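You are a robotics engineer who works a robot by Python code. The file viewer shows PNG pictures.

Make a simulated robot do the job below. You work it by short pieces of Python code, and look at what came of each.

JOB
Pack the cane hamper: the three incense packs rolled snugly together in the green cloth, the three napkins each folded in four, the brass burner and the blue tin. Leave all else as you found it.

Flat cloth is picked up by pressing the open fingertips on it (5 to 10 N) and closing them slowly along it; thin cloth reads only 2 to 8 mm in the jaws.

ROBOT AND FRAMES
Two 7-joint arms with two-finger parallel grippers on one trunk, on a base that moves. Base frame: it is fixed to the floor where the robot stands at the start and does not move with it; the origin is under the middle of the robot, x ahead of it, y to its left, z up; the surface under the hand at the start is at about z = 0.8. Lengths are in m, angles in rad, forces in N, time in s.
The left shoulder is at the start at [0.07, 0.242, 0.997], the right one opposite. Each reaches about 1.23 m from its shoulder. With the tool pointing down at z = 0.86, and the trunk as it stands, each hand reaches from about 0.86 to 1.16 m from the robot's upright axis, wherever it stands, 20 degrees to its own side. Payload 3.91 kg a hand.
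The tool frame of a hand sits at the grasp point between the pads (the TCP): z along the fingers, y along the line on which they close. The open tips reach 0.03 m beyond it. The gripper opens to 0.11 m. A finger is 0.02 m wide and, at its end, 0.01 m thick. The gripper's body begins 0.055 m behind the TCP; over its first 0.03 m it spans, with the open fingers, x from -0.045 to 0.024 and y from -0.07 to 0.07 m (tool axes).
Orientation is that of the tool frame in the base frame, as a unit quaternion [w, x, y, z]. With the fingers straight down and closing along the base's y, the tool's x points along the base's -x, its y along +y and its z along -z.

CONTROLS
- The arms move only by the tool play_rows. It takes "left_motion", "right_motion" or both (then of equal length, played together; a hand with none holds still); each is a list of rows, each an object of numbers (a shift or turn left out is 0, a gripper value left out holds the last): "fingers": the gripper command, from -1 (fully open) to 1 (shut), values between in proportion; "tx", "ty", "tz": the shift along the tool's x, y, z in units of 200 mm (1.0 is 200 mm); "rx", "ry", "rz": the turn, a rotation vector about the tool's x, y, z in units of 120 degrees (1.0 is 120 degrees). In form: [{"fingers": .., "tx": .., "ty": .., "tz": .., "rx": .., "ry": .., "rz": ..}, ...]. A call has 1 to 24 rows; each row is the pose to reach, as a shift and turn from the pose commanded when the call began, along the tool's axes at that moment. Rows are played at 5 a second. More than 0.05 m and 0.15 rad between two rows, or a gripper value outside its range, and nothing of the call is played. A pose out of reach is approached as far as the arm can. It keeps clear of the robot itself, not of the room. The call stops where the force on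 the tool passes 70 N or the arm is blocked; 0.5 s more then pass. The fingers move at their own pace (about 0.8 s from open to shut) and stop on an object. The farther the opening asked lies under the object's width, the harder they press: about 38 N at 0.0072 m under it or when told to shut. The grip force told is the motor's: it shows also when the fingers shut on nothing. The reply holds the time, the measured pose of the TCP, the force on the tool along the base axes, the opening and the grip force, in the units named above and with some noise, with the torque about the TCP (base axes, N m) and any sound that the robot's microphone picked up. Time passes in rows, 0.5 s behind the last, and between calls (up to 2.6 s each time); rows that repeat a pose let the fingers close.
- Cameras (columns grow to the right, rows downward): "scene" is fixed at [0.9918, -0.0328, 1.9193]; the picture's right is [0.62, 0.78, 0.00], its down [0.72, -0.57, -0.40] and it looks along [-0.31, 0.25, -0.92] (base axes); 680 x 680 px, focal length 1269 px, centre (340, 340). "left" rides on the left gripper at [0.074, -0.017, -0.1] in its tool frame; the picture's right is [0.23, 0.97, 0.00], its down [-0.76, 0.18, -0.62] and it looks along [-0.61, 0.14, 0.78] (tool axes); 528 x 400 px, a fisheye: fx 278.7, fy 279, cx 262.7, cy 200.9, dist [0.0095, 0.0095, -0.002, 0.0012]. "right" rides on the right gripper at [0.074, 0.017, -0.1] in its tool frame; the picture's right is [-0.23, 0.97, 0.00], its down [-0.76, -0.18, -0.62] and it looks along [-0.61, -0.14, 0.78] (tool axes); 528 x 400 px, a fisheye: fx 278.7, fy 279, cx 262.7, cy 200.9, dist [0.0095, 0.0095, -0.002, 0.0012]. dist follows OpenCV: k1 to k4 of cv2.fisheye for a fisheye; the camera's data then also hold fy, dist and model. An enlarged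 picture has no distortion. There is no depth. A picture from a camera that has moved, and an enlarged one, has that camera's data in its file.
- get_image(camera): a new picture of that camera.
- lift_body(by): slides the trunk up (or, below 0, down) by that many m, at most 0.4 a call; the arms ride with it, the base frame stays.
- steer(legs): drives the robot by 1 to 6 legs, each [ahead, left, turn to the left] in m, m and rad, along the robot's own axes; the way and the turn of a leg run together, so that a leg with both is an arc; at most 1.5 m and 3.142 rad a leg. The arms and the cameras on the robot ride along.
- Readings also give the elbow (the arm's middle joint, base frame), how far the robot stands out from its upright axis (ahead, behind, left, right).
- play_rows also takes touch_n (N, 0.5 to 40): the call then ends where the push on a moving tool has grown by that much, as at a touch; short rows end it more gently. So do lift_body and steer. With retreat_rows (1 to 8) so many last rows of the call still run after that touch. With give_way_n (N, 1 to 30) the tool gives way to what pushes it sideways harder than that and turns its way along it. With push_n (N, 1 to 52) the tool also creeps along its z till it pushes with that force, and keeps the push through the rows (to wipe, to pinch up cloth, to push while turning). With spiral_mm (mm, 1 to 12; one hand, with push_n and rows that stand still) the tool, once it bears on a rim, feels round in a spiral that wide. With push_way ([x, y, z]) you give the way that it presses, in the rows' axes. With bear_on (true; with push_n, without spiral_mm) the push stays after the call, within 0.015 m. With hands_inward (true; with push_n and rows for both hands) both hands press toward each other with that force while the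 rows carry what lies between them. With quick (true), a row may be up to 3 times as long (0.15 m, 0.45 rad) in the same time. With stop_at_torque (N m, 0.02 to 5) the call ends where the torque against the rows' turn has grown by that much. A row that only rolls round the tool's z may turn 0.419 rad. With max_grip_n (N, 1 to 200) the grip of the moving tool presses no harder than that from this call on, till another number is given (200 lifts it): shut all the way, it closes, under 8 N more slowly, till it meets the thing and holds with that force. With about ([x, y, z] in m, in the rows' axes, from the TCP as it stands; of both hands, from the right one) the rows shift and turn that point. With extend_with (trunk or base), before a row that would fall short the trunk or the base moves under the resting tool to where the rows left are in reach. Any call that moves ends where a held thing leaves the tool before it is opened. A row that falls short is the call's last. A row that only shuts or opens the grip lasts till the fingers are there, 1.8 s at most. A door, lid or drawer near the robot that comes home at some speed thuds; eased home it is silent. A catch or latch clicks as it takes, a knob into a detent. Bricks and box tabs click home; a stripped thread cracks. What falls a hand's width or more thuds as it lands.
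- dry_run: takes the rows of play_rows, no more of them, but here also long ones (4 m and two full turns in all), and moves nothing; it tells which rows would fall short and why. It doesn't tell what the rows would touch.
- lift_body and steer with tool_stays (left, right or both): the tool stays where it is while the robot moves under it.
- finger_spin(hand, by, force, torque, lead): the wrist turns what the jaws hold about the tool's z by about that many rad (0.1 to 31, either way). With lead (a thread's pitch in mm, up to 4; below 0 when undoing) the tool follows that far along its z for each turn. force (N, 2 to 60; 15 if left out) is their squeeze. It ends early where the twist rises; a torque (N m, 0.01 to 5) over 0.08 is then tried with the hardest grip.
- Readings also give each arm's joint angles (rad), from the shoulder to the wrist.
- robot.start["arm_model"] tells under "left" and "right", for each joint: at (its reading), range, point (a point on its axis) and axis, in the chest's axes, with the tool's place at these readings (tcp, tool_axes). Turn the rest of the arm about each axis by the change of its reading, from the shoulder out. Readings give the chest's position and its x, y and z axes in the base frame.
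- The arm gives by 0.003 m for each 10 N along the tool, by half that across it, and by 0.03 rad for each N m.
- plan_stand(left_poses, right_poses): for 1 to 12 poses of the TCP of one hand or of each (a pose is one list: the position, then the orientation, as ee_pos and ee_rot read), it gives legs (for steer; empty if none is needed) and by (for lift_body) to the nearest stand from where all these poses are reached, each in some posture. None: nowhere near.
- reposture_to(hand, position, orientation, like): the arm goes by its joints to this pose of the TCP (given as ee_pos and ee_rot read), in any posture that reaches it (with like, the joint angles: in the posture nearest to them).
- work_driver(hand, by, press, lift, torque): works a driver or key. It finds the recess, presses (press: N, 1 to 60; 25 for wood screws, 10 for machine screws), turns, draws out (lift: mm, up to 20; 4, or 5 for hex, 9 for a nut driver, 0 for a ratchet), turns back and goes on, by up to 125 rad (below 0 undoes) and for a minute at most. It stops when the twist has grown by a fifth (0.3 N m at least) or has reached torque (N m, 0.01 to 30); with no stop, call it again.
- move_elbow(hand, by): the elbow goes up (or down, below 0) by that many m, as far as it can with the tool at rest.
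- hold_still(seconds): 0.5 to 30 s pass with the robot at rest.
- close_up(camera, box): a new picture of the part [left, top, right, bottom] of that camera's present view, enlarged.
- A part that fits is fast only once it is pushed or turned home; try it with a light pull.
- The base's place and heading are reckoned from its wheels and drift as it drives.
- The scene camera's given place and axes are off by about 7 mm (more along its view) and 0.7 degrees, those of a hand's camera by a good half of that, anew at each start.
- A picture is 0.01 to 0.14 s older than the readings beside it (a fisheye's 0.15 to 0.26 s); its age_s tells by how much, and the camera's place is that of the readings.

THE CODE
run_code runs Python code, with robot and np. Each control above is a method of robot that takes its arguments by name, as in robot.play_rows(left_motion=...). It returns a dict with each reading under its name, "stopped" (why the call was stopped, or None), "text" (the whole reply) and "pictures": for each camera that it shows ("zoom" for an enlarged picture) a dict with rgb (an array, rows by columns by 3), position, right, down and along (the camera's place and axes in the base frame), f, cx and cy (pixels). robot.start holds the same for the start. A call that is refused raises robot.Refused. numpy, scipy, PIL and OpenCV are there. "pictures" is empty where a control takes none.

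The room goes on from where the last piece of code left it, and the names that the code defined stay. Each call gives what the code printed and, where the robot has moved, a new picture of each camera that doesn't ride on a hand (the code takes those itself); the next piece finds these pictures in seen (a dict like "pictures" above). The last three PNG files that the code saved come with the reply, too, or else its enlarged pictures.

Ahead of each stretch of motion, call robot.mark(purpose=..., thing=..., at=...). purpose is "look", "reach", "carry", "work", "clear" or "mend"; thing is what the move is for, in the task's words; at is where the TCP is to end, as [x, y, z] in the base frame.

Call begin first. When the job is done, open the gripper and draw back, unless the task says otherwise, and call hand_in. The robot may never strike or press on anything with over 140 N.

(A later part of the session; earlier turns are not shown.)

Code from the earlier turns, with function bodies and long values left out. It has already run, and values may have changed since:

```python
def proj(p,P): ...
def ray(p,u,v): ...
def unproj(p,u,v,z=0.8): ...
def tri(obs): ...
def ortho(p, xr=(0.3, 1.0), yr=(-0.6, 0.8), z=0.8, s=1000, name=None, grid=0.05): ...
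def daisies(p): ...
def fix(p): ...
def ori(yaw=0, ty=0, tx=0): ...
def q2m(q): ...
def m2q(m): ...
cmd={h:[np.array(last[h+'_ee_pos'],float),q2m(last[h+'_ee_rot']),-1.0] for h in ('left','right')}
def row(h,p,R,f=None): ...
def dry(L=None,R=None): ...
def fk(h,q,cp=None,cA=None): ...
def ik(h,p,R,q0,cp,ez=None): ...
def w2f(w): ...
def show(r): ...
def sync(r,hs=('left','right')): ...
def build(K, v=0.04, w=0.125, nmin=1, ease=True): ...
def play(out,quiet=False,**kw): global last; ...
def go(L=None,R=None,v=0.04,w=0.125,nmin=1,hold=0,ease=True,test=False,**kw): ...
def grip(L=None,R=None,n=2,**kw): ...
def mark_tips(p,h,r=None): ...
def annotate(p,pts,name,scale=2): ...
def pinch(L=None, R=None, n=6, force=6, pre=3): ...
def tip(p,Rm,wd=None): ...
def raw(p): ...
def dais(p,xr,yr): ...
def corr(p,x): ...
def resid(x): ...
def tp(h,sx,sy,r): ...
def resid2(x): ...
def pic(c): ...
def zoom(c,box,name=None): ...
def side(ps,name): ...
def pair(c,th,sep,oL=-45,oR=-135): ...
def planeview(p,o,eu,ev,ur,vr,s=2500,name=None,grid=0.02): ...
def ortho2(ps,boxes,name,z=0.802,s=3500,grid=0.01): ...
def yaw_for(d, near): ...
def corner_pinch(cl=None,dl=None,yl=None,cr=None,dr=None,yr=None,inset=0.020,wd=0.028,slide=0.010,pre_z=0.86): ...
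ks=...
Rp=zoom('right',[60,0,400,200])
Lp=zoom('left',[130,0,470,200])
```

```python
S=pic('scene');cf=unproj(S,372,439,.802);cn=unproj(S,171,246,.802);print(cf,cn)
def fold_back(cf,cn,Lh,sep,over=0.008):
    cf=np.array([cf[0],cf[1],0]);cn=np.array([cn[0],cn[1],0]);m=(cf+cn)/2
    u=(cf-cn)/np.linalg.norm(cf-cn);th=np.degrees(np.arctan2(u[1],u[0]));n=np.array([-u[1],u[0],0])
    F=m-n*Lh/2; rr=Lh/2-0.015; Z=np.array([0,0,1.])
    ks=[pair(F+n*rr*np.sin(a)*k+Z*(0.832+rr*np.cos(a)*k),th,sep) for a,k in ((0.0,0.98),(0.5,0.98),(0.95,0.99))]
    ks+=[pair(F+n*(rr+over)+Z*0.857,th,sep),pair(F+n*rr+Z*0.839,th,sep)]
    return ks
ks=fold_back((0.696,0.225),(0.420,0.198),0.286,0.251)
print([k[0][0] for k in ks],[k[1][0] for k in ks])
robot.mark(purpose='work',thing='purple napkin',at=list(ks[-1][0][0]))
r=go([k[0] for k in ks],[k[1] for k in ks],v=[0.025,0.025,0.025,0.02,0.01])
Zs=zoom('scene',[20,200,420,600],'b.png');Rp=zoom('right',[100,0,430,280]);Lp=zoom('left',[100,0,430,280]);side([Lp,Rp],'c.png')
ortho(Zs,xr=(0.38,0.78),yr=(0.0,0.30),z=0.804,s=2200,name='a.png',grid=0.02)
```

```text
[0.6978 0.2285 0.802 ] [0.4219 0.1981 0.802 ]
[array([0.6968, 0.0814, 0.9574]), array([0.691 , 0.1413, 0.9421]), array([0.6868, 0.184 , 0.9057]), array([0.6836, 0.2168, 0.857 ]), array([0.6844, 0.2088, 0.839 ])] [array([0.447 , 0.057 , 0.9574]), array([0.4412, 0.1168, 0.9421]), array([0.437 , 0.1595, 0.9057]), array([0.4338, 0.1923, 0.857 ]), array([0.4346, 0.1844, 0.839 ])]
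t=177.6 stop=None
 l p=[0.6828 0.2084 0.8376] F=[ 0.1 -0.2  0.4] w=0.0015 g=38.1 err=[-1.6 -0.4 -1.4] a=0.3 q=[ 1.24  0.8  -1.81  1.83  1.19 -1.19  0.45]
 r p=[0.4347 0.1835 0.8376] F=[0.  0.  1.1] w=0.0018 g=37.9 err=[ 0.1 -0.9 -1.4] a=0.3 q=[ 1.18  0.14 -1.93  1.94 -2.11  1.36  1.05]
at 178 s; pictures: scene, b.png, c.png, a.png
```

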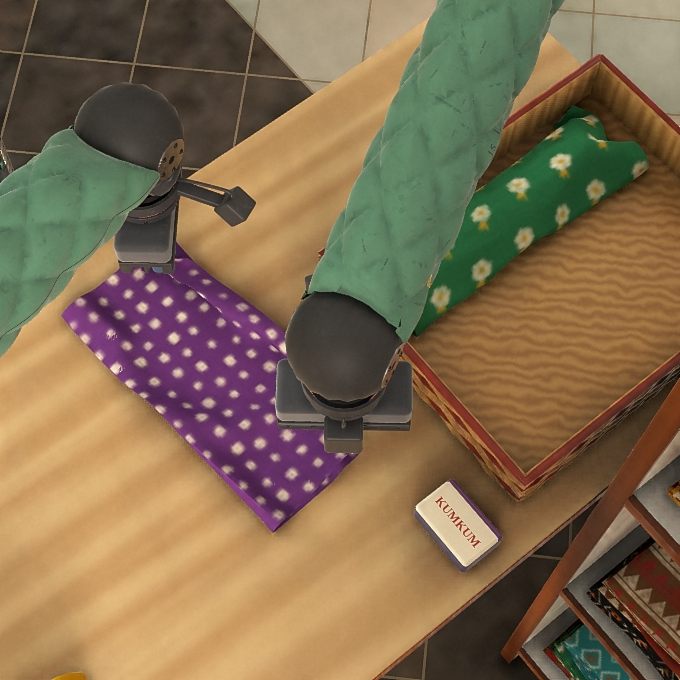

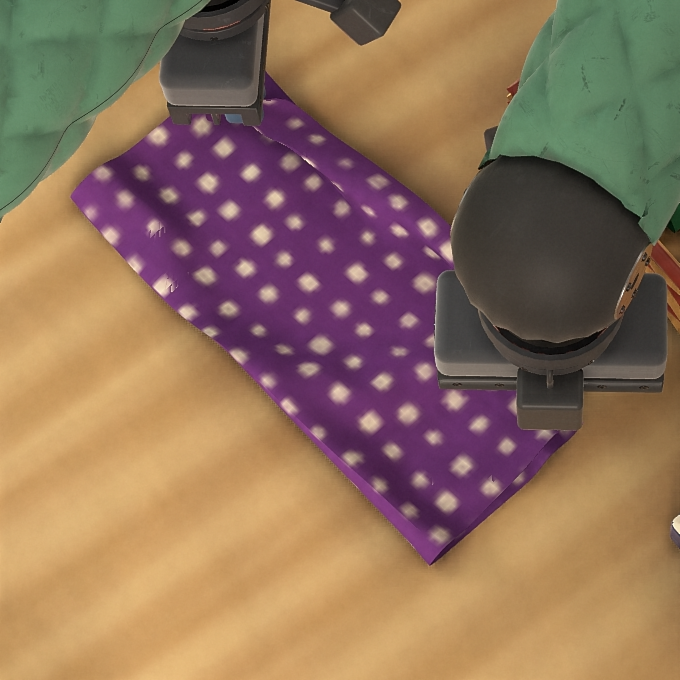

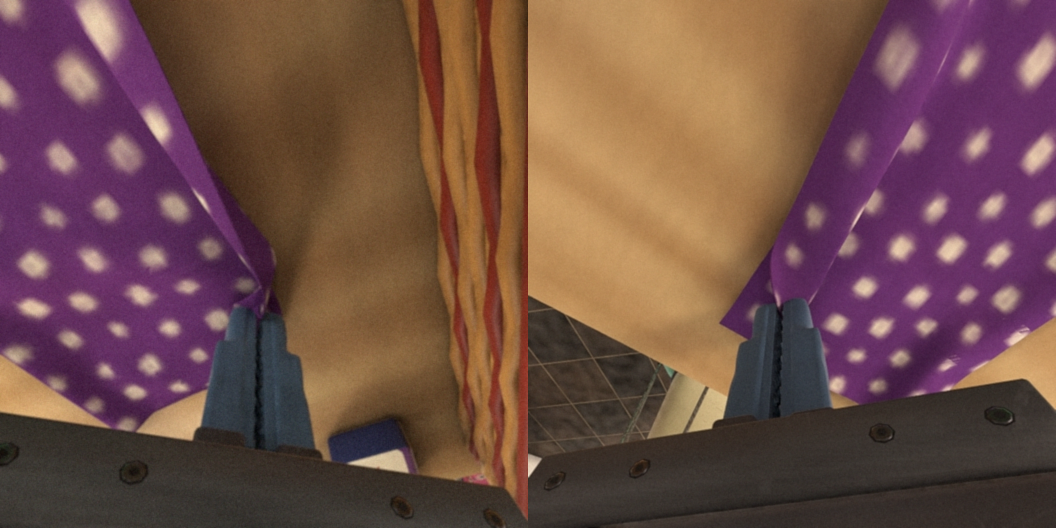

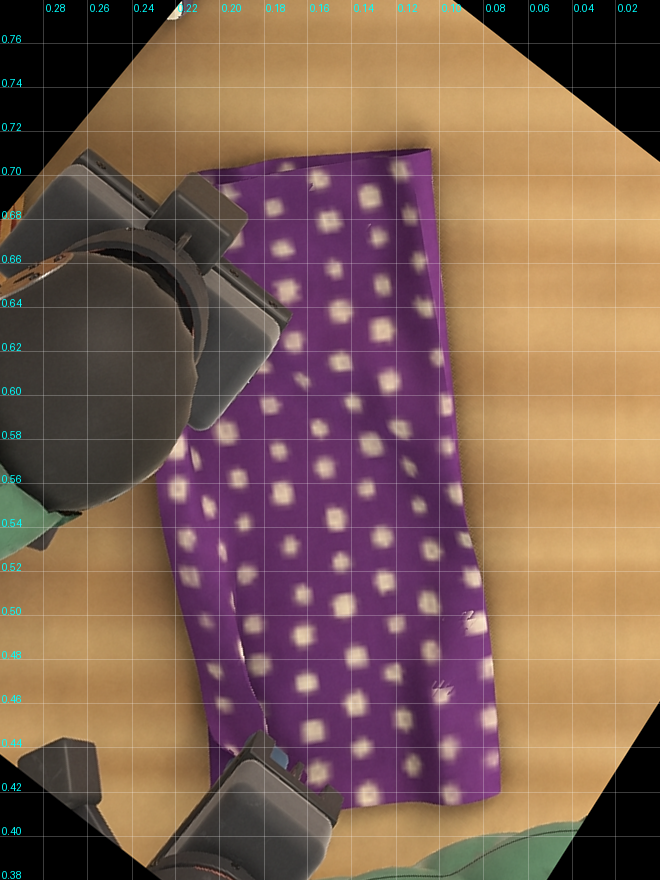

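```python
robot.mark(purpose='clear',thing='purple napkin',at=[0.68,0.22,0.90])
out={h:[(cmd[h][0],cmd[h][1],w2f(wd)) for wd in (0.01,0.02,0.03)] for h in cmd};r=play(out,quiet=True)
r=go([(cmd['left'][0]+[0,0.004,0.03],None),([0.65,0.27,0.925],ori(-60))],[(cmd['right'][0]+[0,0.004,0.03],None),([0.46,0.08,0.925],ori(-115))],v=[0.02,0.035])
Zs=zoom('scene',[20,200,420,600],'b.png');Rp=zoom('right',[100,0,430,280]);Lp=zoom('left',[100,0,430,280]);side([Lp,Rp],'c.png')
ortho(Zs,xr=(0.38,0.78),yr=(0.0,0.30),z=0.804,s=2200,name='a.png',grid=0.02)
```

```text
t=186.5 stop=None
 l p=[0.6495 0.2683 0.9242] F=[ 0.4 -0.1  0.3] w=0.0302 g=0.1 err=[-0.5 -1.7 -0.8] a=0.4 q=[ 1.35  0.97 -1.82  2.    1.26 -1.24  0.06]
 r p=[0.4594 0.0792 0.9238] F=[-0.1 -0.4 -0.3] w=0.0297 g=0.1 err=[-0.6 -0.8 -1.2] a=0.2 q=[ 1.34  0.34 -1.92  2.15 -2.01  1.35  0.77]
at 187 s; pictures: scene, b.png, c.png, a.png
```

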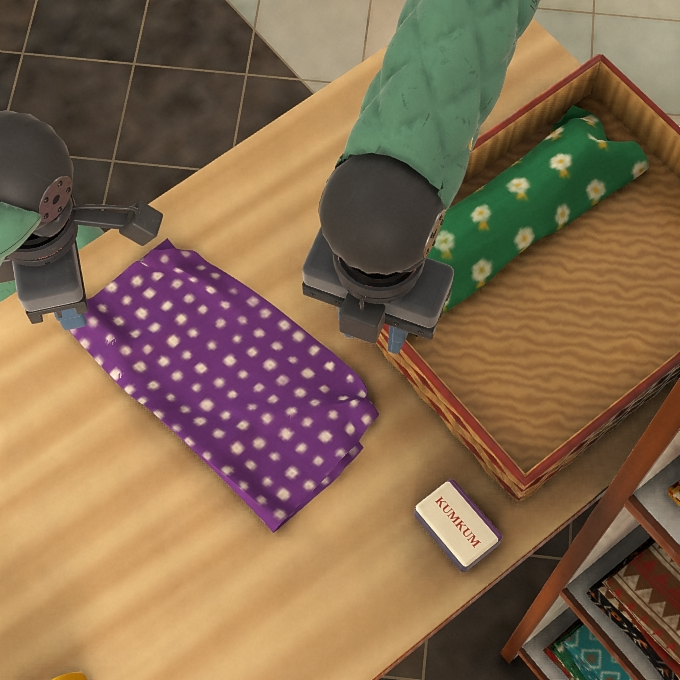

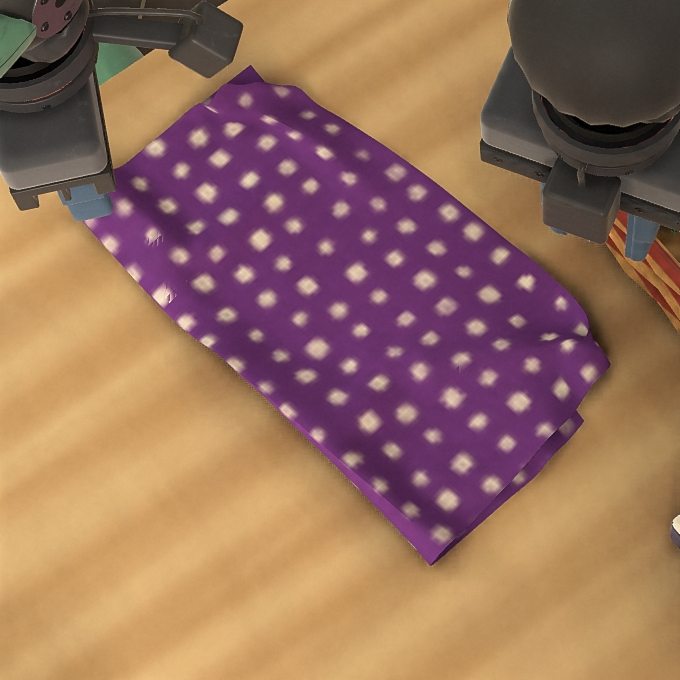

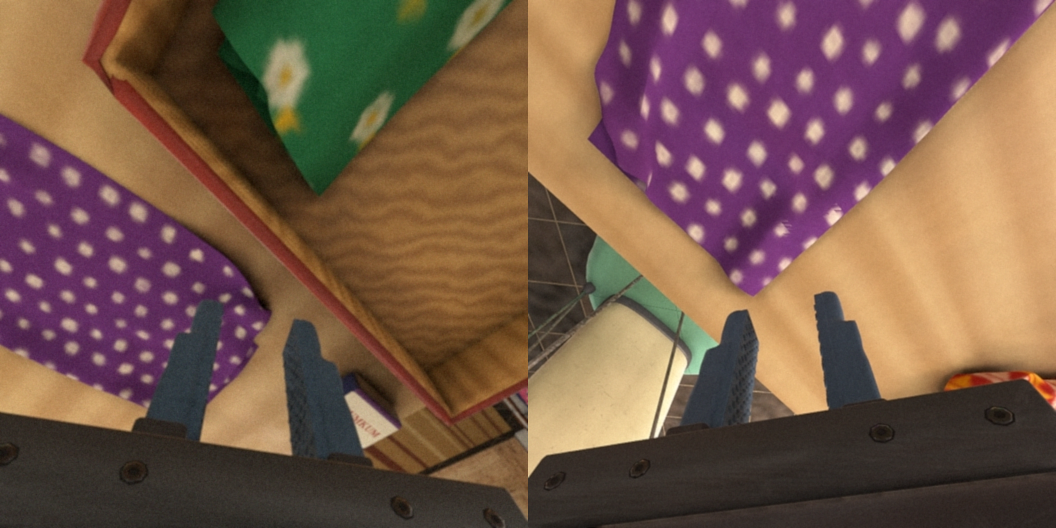

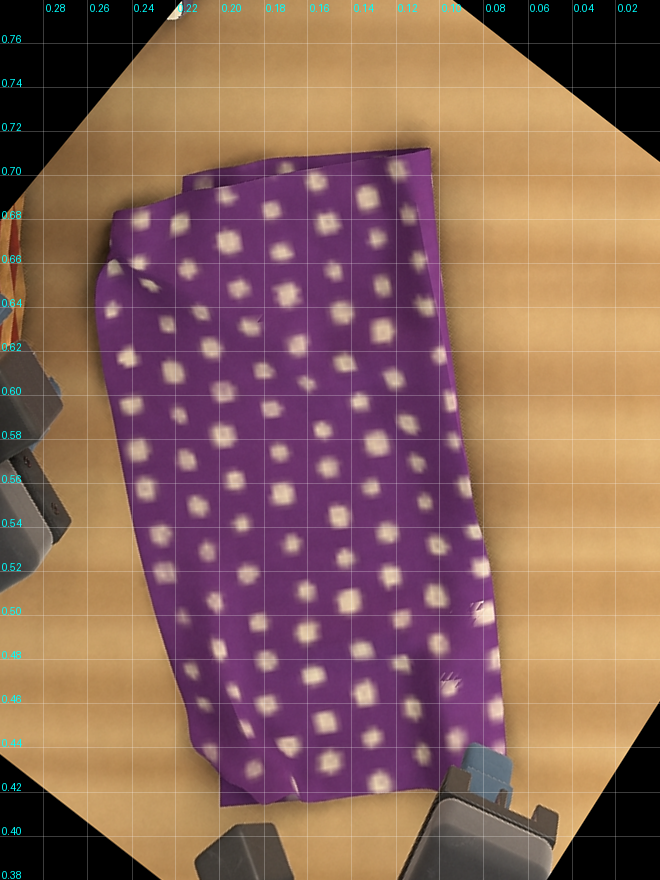

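```python
robot.mark(purpose='mend',thing='purple napkin',at=[0.652,0.135,0.834])
r=go([([0.652,0.19,0.885],ori(-84),0.06),([0.652,0.168,0.85],None),([0.652,0.168,0.8365],None)],v=[0.035,0.025,0.01],quiet=True)
p,Rm,f=cmd['left']
r=play({'left':[(p,Rm,f)]*3+[(p+np.array([0.004,-0.032,0])*k/6,Rm,f) for k in range(1,7)]},push_n=2.0)
r=go([(cmd['left'][0]+[-0.005,0.01,0.03],None),([0.62,0.25,0.915],ori(-85),0.04)],v=[0.02,0.035]);sync(r)
Zs=zoom('scene',[20,200,420,600],'b.png')
ortho(Zs,xr=(0.38,0.78),yr=(0.0,0.30),z=0.804,s=2200,name='a.png',grid=0.02)
```

```text
t=191.3 stop=None
 l p=[0.6559 0.1355 0.8326] F=[0.4 0.6 2.2] w=0.0583 g=0.1 err=[-0.1 -0.5 -3.9] a=0.4 q=[ 1.27  0.69 -1.88  1.86  1.17 -1.18 -0.18]
 r p=[0.4595 0.0794 0.9237] F=[ 0.1 -0.3  0. ] w=0.0297 g=0.0 err=[-0.5 -0.6 -1.3] a=0.2 q=[ 1.33  0.34 -1.92  2.15 -2.01  1.36  0.77]
t=193.6 stop=None
 l p=[0.6197 0.2509 0.9138] F=[0.5 0.1 0.4] w=0.0393 g=0.2 err=[-0.3  0.9 -1.2] a=0.3 q=[ 1.37  0.96 -1.88  2.06  1.22 -1.21 -0.3 ]
 r p=[0.4591 0.0794 0.9239] F=[ 0.3 -0.6 -0.1] w=0.0297 g=0.0 err=[-0.9 -0.6 -1.1] a=0.2 q=[ 1.34  0.34 -1.92  2.16 -2.01  1.35  0.77]
at 194 s; pictures: scene, b.png, a.png
```

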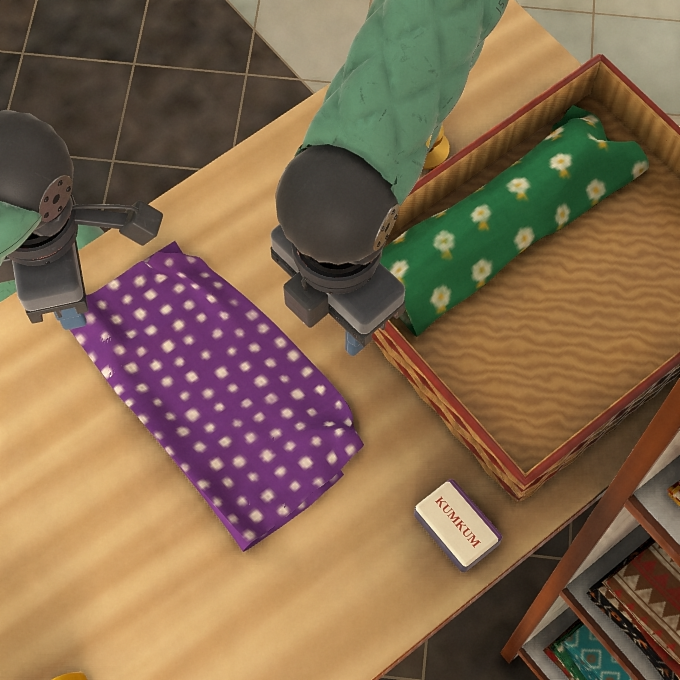

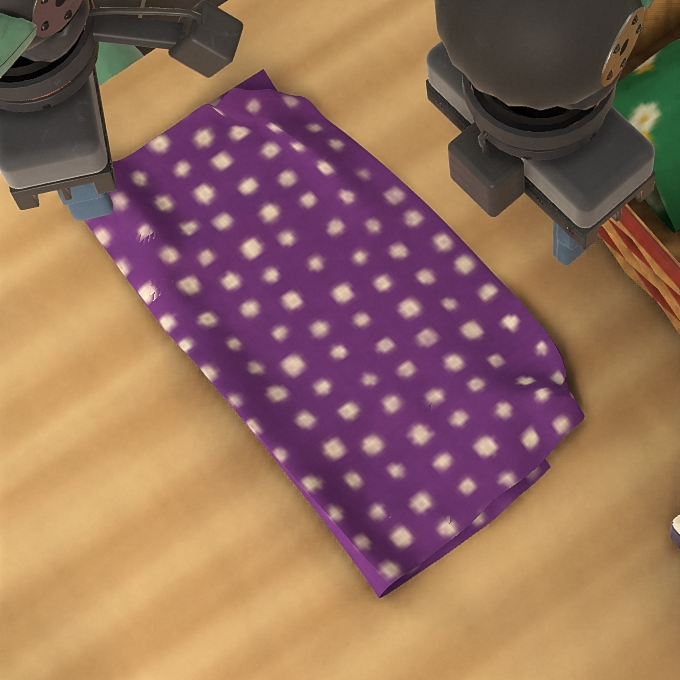

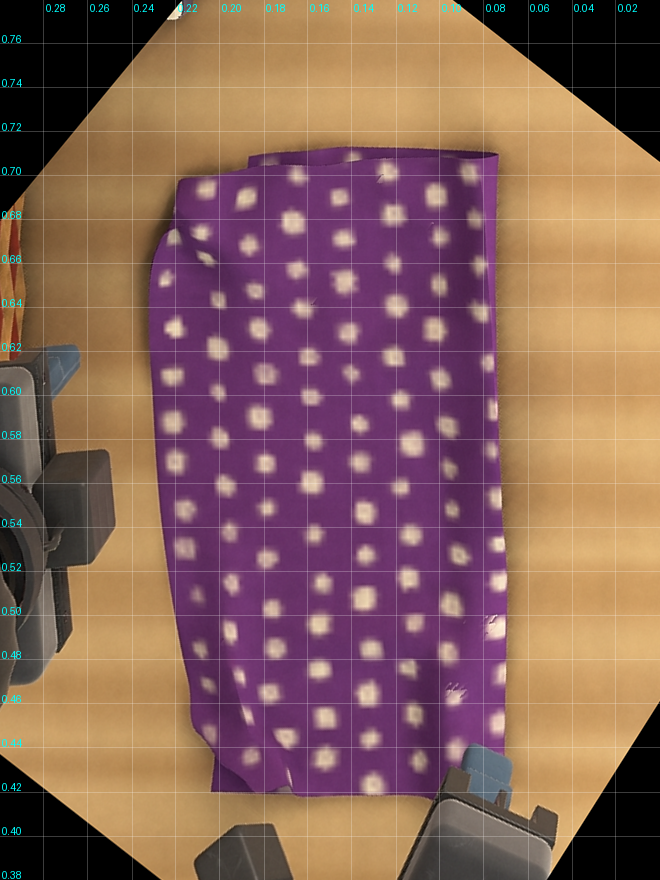

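```python
robot.mark(purpose='mend',thing='purple napkin',at=[0.672,0.213,0.832])
r=go([([0.672,0.214,0.868],ori(-90),0.036)],[([0.485,0.19,0.895],ori(-95),0.036),([0.492,0.217,0.868],ori(-90))][1:],v=0.03)
Rp=zoom('right',[100,20,430,280]);Lp=zoom('left',[100,20,430,280]);side([Lp,Rp],'c.png')
ortho2([Lp,Rp],[((0.60,0.74),(0.13,0.27)),((0.40,0.54),(0.14,0.28))],'a.png')
```

```text
t=195.6 stop=None
 l p=[0.6722 0.2129 0.8683] F=[0.5 0.2 0.3] w=0.0362 g=0.0 err=[ 0.2 -1.1  0.3] a=0.4 q=[ 1.32  0.82 -1.88  1.89  1.22 -1.18 -0.4 ]
 r p=[0.4917 0.2165 0.8677] F=[ 0.1 -0.3 -0.1] w=0.0297 g=0.0 err=[-0.3 -0.5 -0.3] a=0.3 q=[ 1.31  0.07 -1.95  1.84 -1.96  1.28  0.3 ]
at 196 s; pictures: scene, c.png, a.png
```

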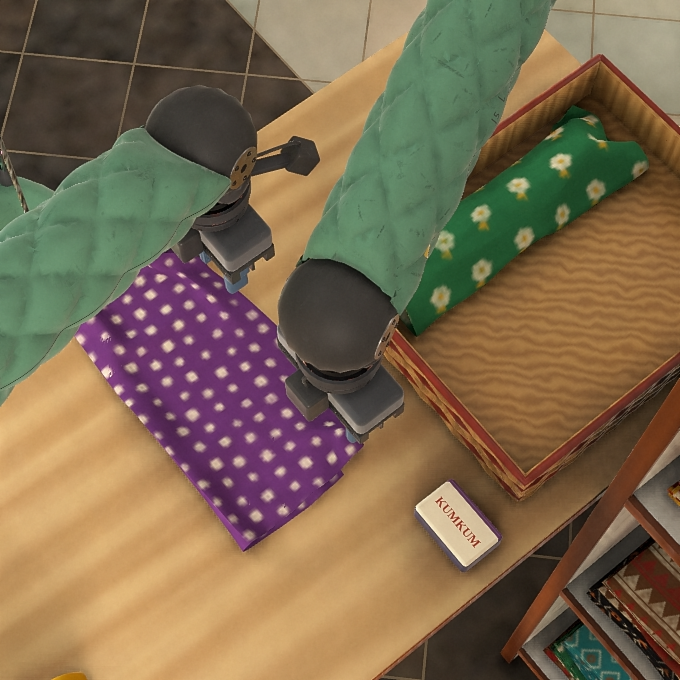

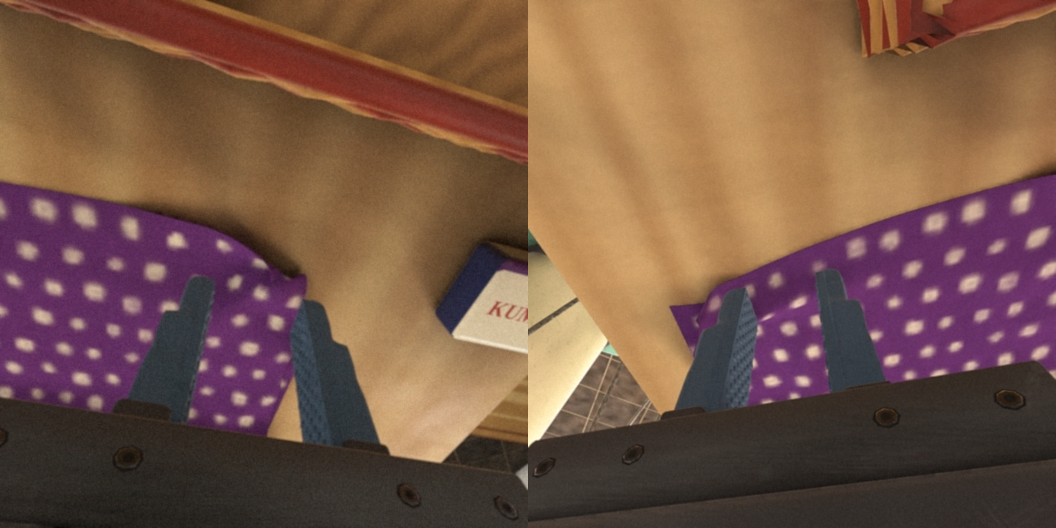

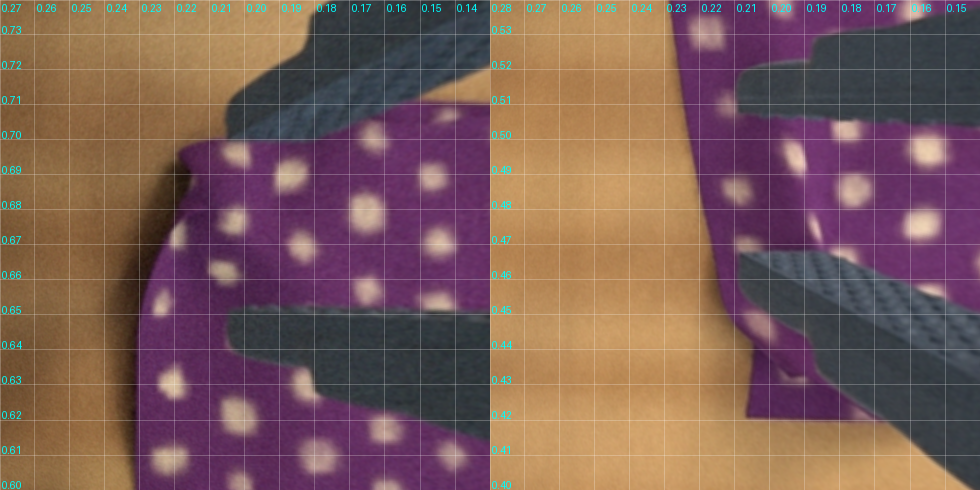

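```python
r=go([([0.668,0.214,0.85],None),([0.668,0.214,0.8345],None)],[([0.497,0.2195,0.85],None,0.036),([0.497,0.2195,0.8345],None)],v=[0.02,0.01],quiet=True)
r=pinch([0,0,0],[0,0,0],n=6)
robot.mark(purpose='mend',thing='purple napkin',at=[0.668,0.06,0.95])
KL=[([0.668,0.205,0.87],ori(-90)),([0.668,0.14,0.945],None),([0.668,0.045,0.948],None)]
KR=[([0.497,0.208,0.87],ori(-90)),([0.497,0.14,0.945],None),([0.497,0.045,0.948],None)]
r=go(KL,KR,v=0.025)
Zs=zoom('scene',[20,200,420,600],'b.png');Rp=zoom('right',[60,0,430,230]);Lp=zoom('left',[100,0,470,230]);side([Lp,Rp],'c.png')
ortho2([Lp,Rp],[((0.38,0.76),(-0.0,0.28))]*2,'a.png',s=1800,grid=0.02)
```

```text
t=204.2 stop=None
 l p=[0.6676 0.2133 0.8329] F=[-1.7  0.8  4.6] w=0.0063 g=7.1 err=[-0.4 -0.7 -1.6] a=0.2 q=[ 1.28  0.8  -1.9   1.86  1.19 -1.13 -0.39]
 r p=[0.4978 0.2191 0.8311] F=[ 2.4 -1.   9.2] w=0.0018 g=36.8 err=[ 0.8 -0.4 -3.4] a=0.4 q=[ 1.27  0.06 -1.98  1.78 -1.98  1.24  0.28]
t=206.8 stop=None
 l p=[0.6658 0.0438 0.9453] F=[-4.7 -0.3  0.1] w=0.0018 g=38.0 err=[-2.2 -1.2 -2.7] a=0.5 q=[ 1.39  0.58 -1.81  1.91  1.3  -1.31 -0.19]
 r p=[0.4977 0.0438 0.9451] F=[4.9 0.4 0.3] w=0.0018 g=36.4 err=[ 0.7 -1.2 -2.9] a=0.3 q=[ 1.44  0.41 -1.96  2.16 -1.94  1.28  0.26]
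at 207 s; pictures: scene, b.png, c.png, a.png
```

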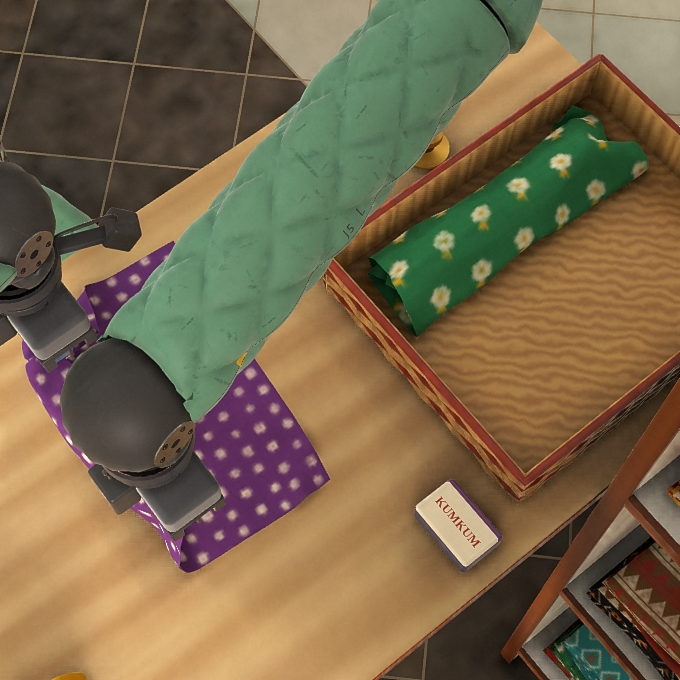

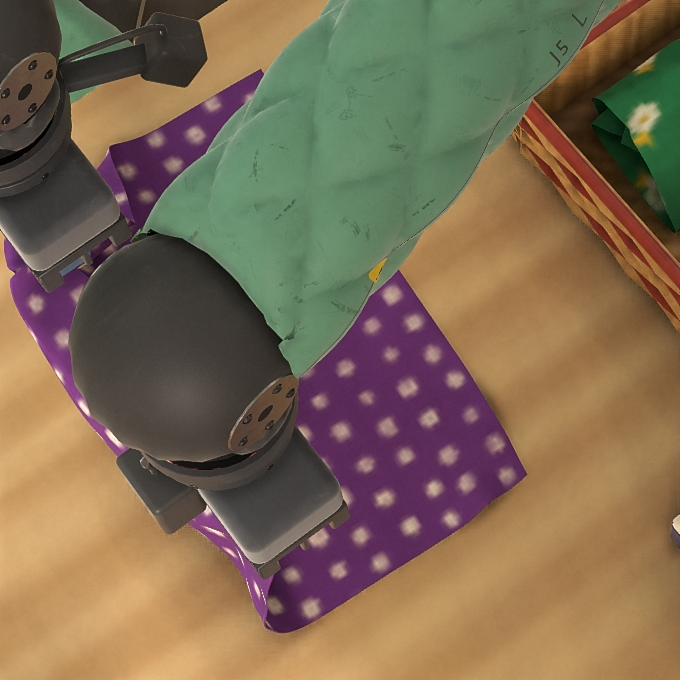

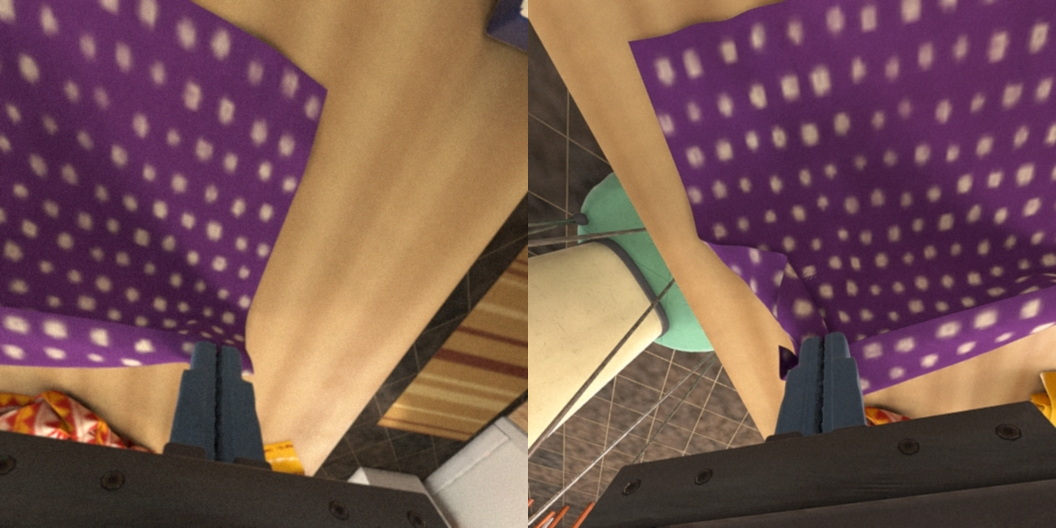

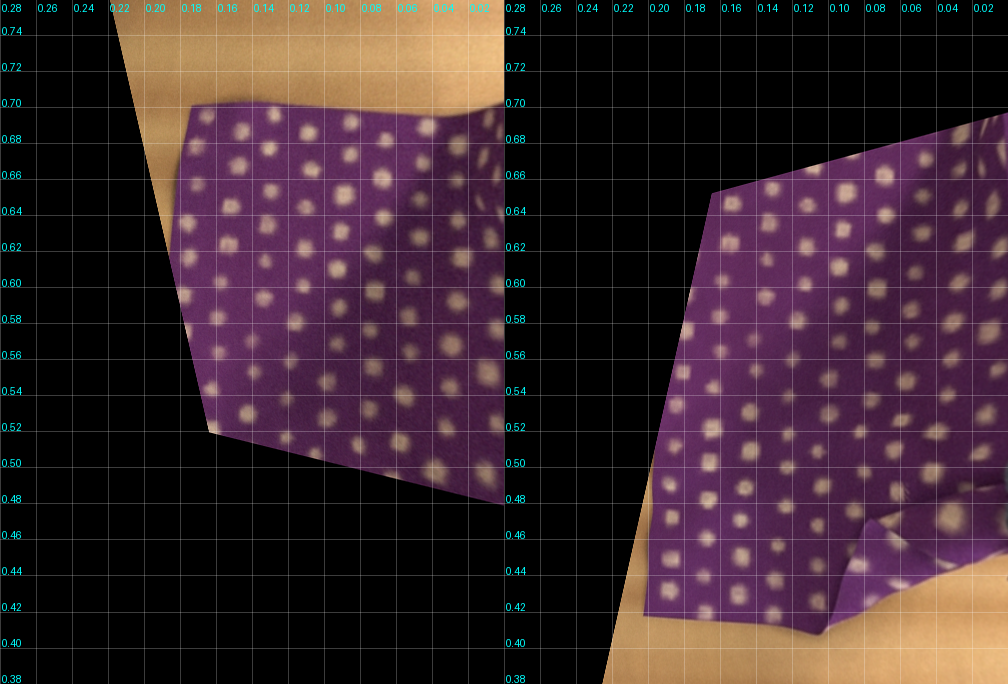

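```python
R1=zoom('right',[130,70,300,240],'a.png');Z1=zoom('scene',[0,260,150,410],'b.png');L1=zoom('left',[0,0,260,260],'c.png')
```

```text
at 207 s; pictures: a.png, b.png, c.png
```

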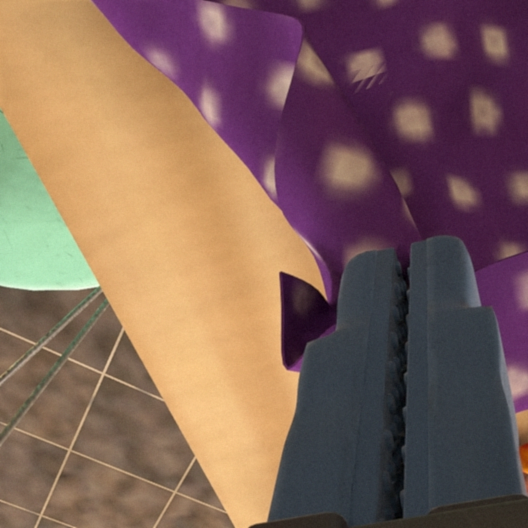

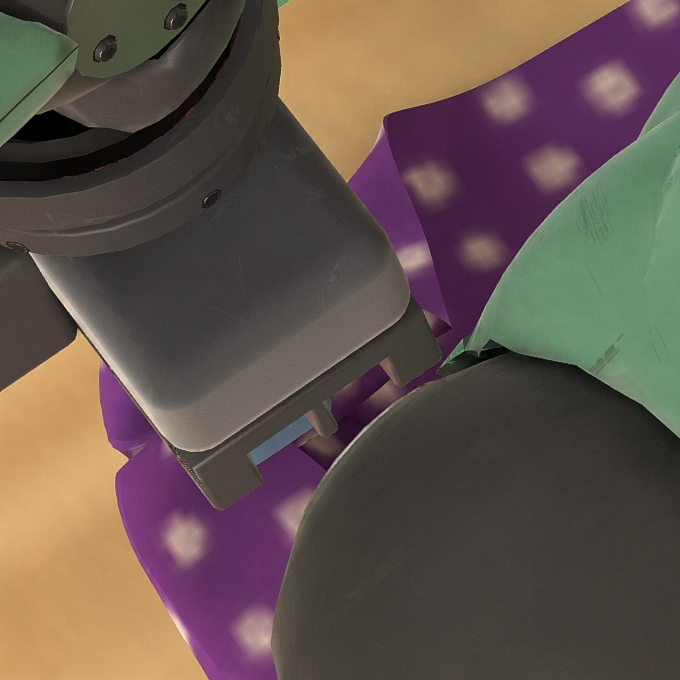

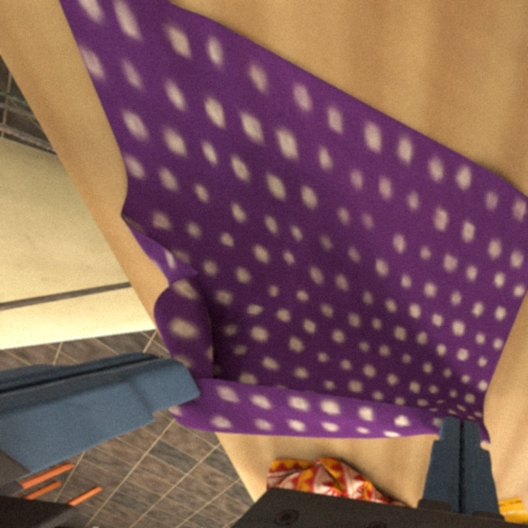

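```python
robot.mark(purpose='work',thing='purple napkin',at=[0.665,0.169,0.84])
KL=[([0.663,0.095,0.95],None),([0.658,0.145,0.913],None),([0.652,0.174,0.868],None),([0.665,0.169,0.841],None)]
KR=[([0.497,0.108,0.955],None),([0.492,0.163,0.916],None),([0.486,0.192,0.868],None),([0.499,0.187,0.841],None)]
r=go(KL,KR,v=[0.025,0.025,0.02,0.01])
Rp=zoom('right',[60,0,430,290]);Lp=zoom('left',[100,0,470,290]);side([Lp,Rp],'c.png')
Zs=zoom('scene',[20,200,420,600],'b.png')
ortho(Zs,xr=(0.38,0.78),yr=(0.0,0.30),z=0.804,s=2200,name='a.png',grid=0.02)
```

```text
t=210.4 stop=None
 l p=[0.6651 0.1695 0.8389] F=[-1.6  0.4  1.1] w=0.0018 g=37.8 err=[ 0.1  0.5 -2.1] a=0.4 q=[ 1.28  0.74 -1.88  1.86  1.18 -1.17 -0.34]
 r p=[0.4985 0.1867 0.8383] F=[ 1.7 -0.1  0.2] w=0.0018 g=36.4 err=[-0.5 -0.3 -2.7] a=0.3 q=[ 1.29  0.12 -1.98  1.84 -2.    1.24  0.28]
at 210 s; pictures: scene, c.png, b.png, a.png
```

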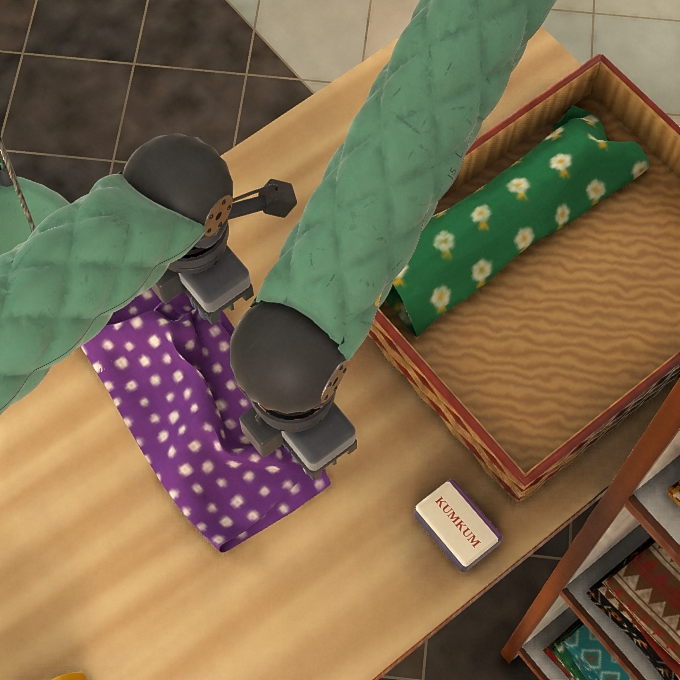

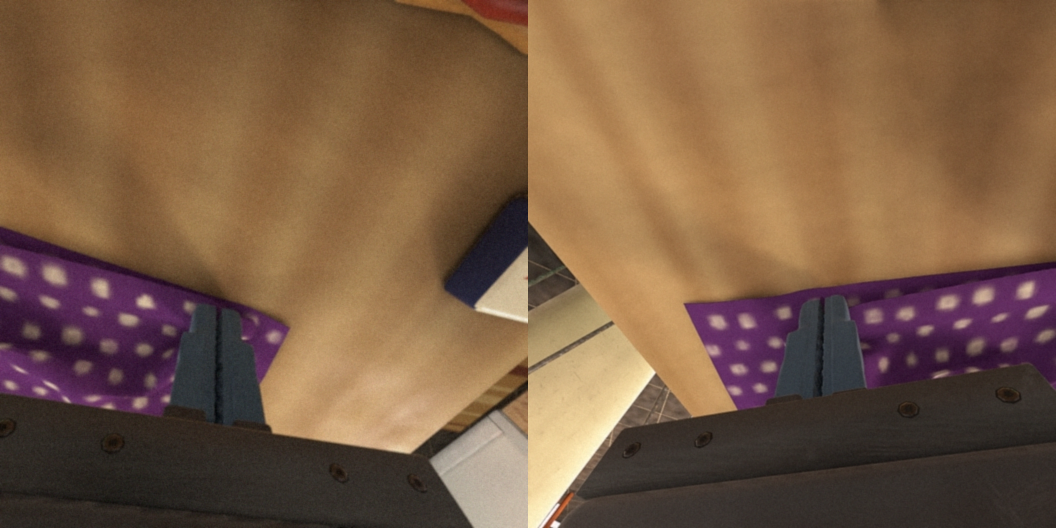

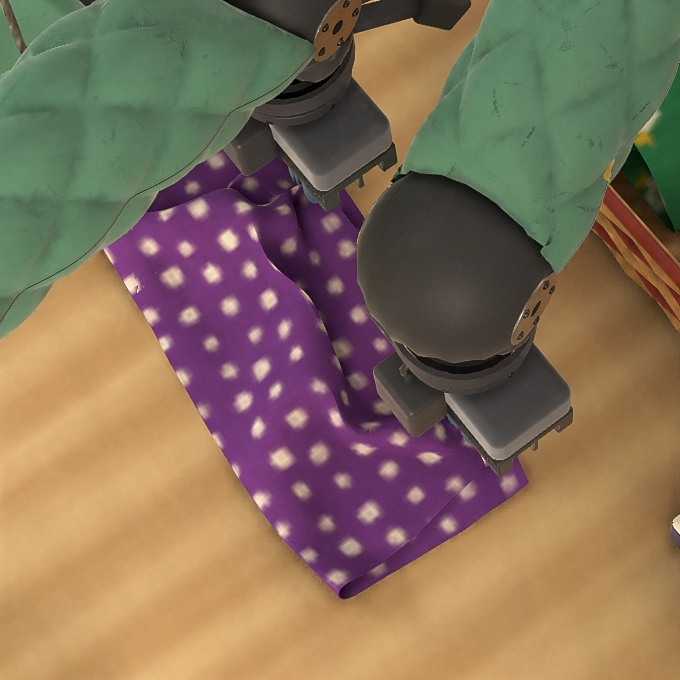

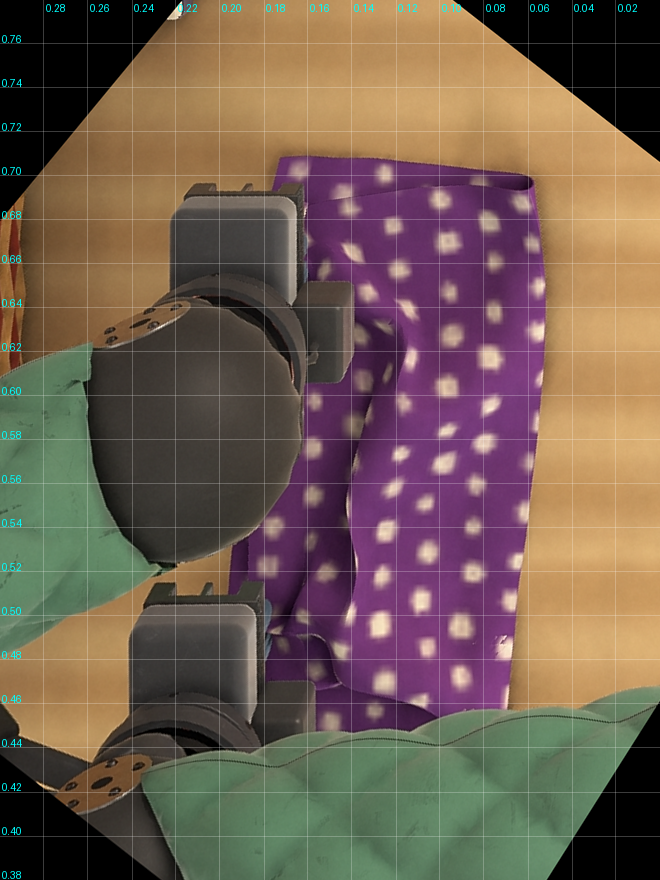

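```python
robot.mark(purpose='mend',thing='purple napkin',at=[0.66,-0.085,0.845])
KL=[([0.665,0.15,0.90],None),([0.665,0.06,0.955],None),([0.665,-0.02,0.915],None),([0.665,-0.07,0.848],None)]
KR=[([0.503,0.165,0.90],None),([0.503,0.075,0.955],None),([0.503,-0.005,0.915],None),([0.503,-0.055,0.848],None)]
r=go(KL,KR,v=0.03,quiet=True)
r=grip(0.03,0.03,n=2,quiet=True)
robot.mark(purpose='reach',thing='purple napkin, middle line',at=[0.68,0.04,0.832])
KL=[([0.667,-0.06,0.885],None),([0.68,0.035,0.90],ori(-10),0.045)]
KR=[([0.498,-0.048,0.885],None),([0.43,0.06,0.90],ori(-10),0.045)]
r=go(KL,KR,v=0.03);sync(r)
Zs=zoom('scene',[0,230,450,680],'b.png');Rp=zoom('right',[20,0,500,300]);Lp=zoom('left',[20,0,500,300]);side([Lp,Rp],'c.png')
ortho2([Lp,Rp],[((0.38,0.76),(-0.1,0.24))]*2,'a.png',s=1600,grid=0.02)
```

```text
t=219.2 stop=None
 l p=[0.6794 0.0353 0.8969] F=[ 0.7 -0.1  0.2] w=0.0447 g=0.0 err=[-0.6  0.3 -3.1] a=0.5 q=[ 1.21  0.56 -1.68  1.83  1.18 -1.38  1.14]
 r p=[0.4296 0.0606 0.8962] F=[-0.2 -0.2 -0.1] w=0.0432 g=0.0 err=[-0.4  0.6 -3.8] a=0.4 q=[ 1.52  0.24 -2.18  2.19 -2.02  1.1  -0.89]
at 219 s; pictures: scene, b.png, c.png, a.png
```

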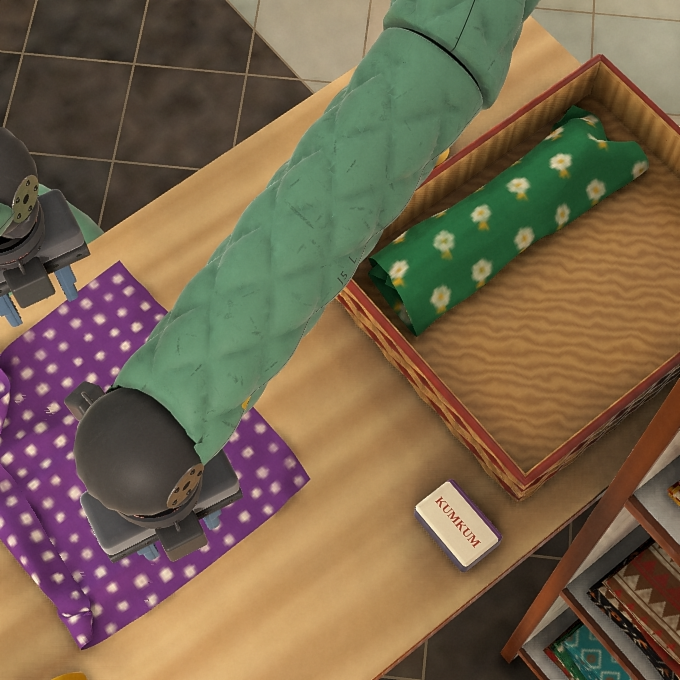

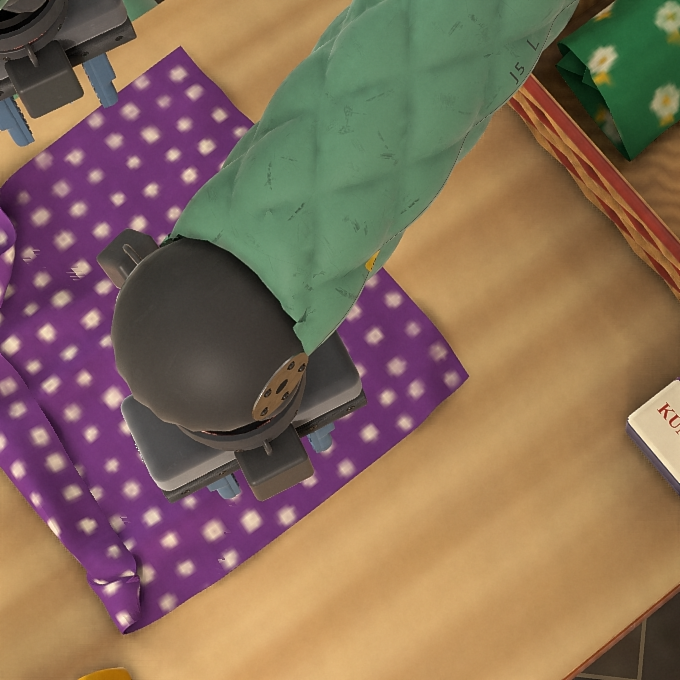

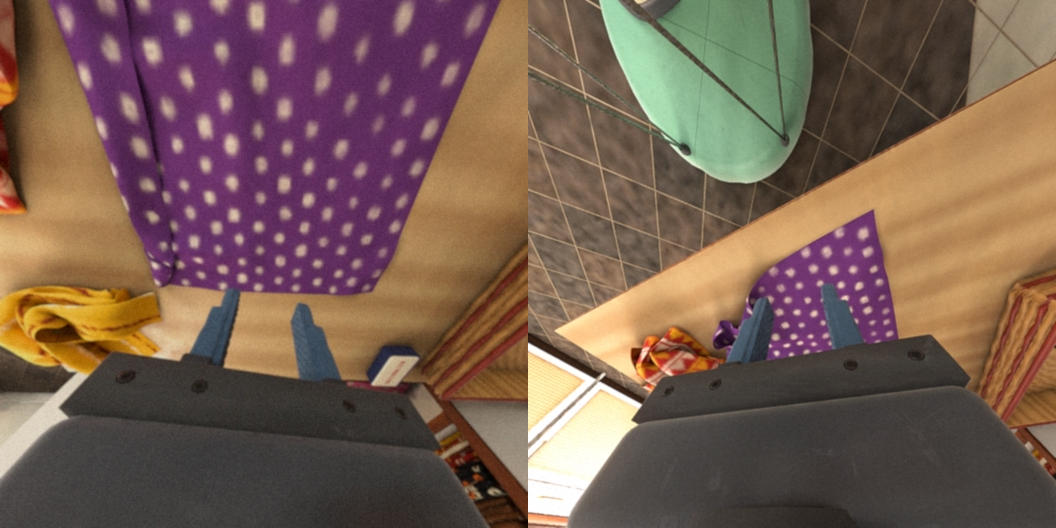

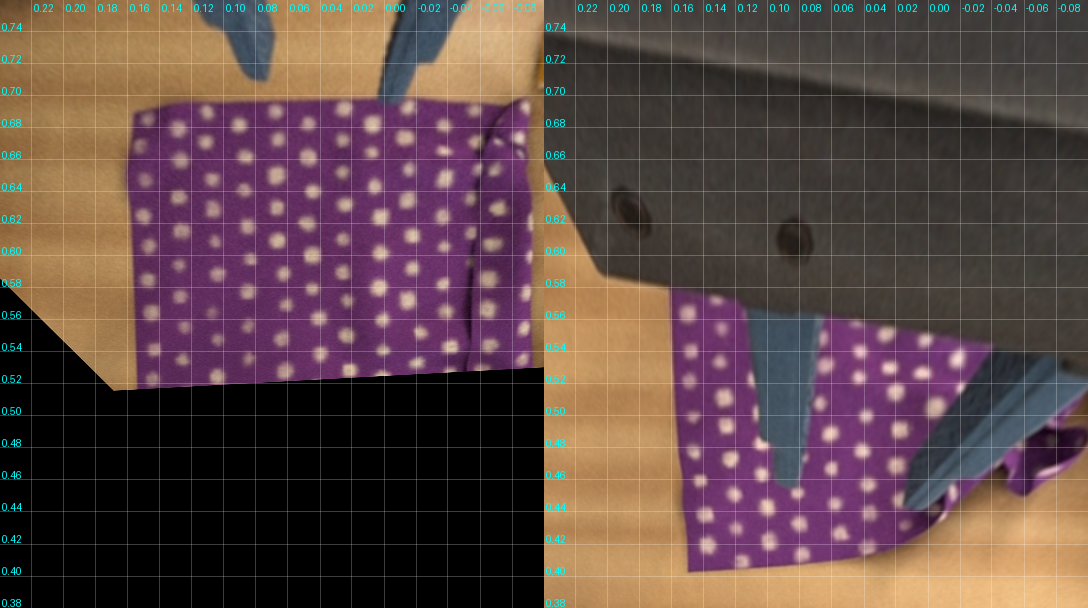

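```python
R1=zoom('right',[120,130,290,300],'a.png');Z1=zoom('scene',[0,300,160,460],'b.png')
ortho(Z1,xr=(0.38,0.58),yr=(-0.08,0.12),z=0.803,s=3500,name='c.png',grid=0.02)
```

```text
at 219 s; pictures: a.png, b.png, c.png
```

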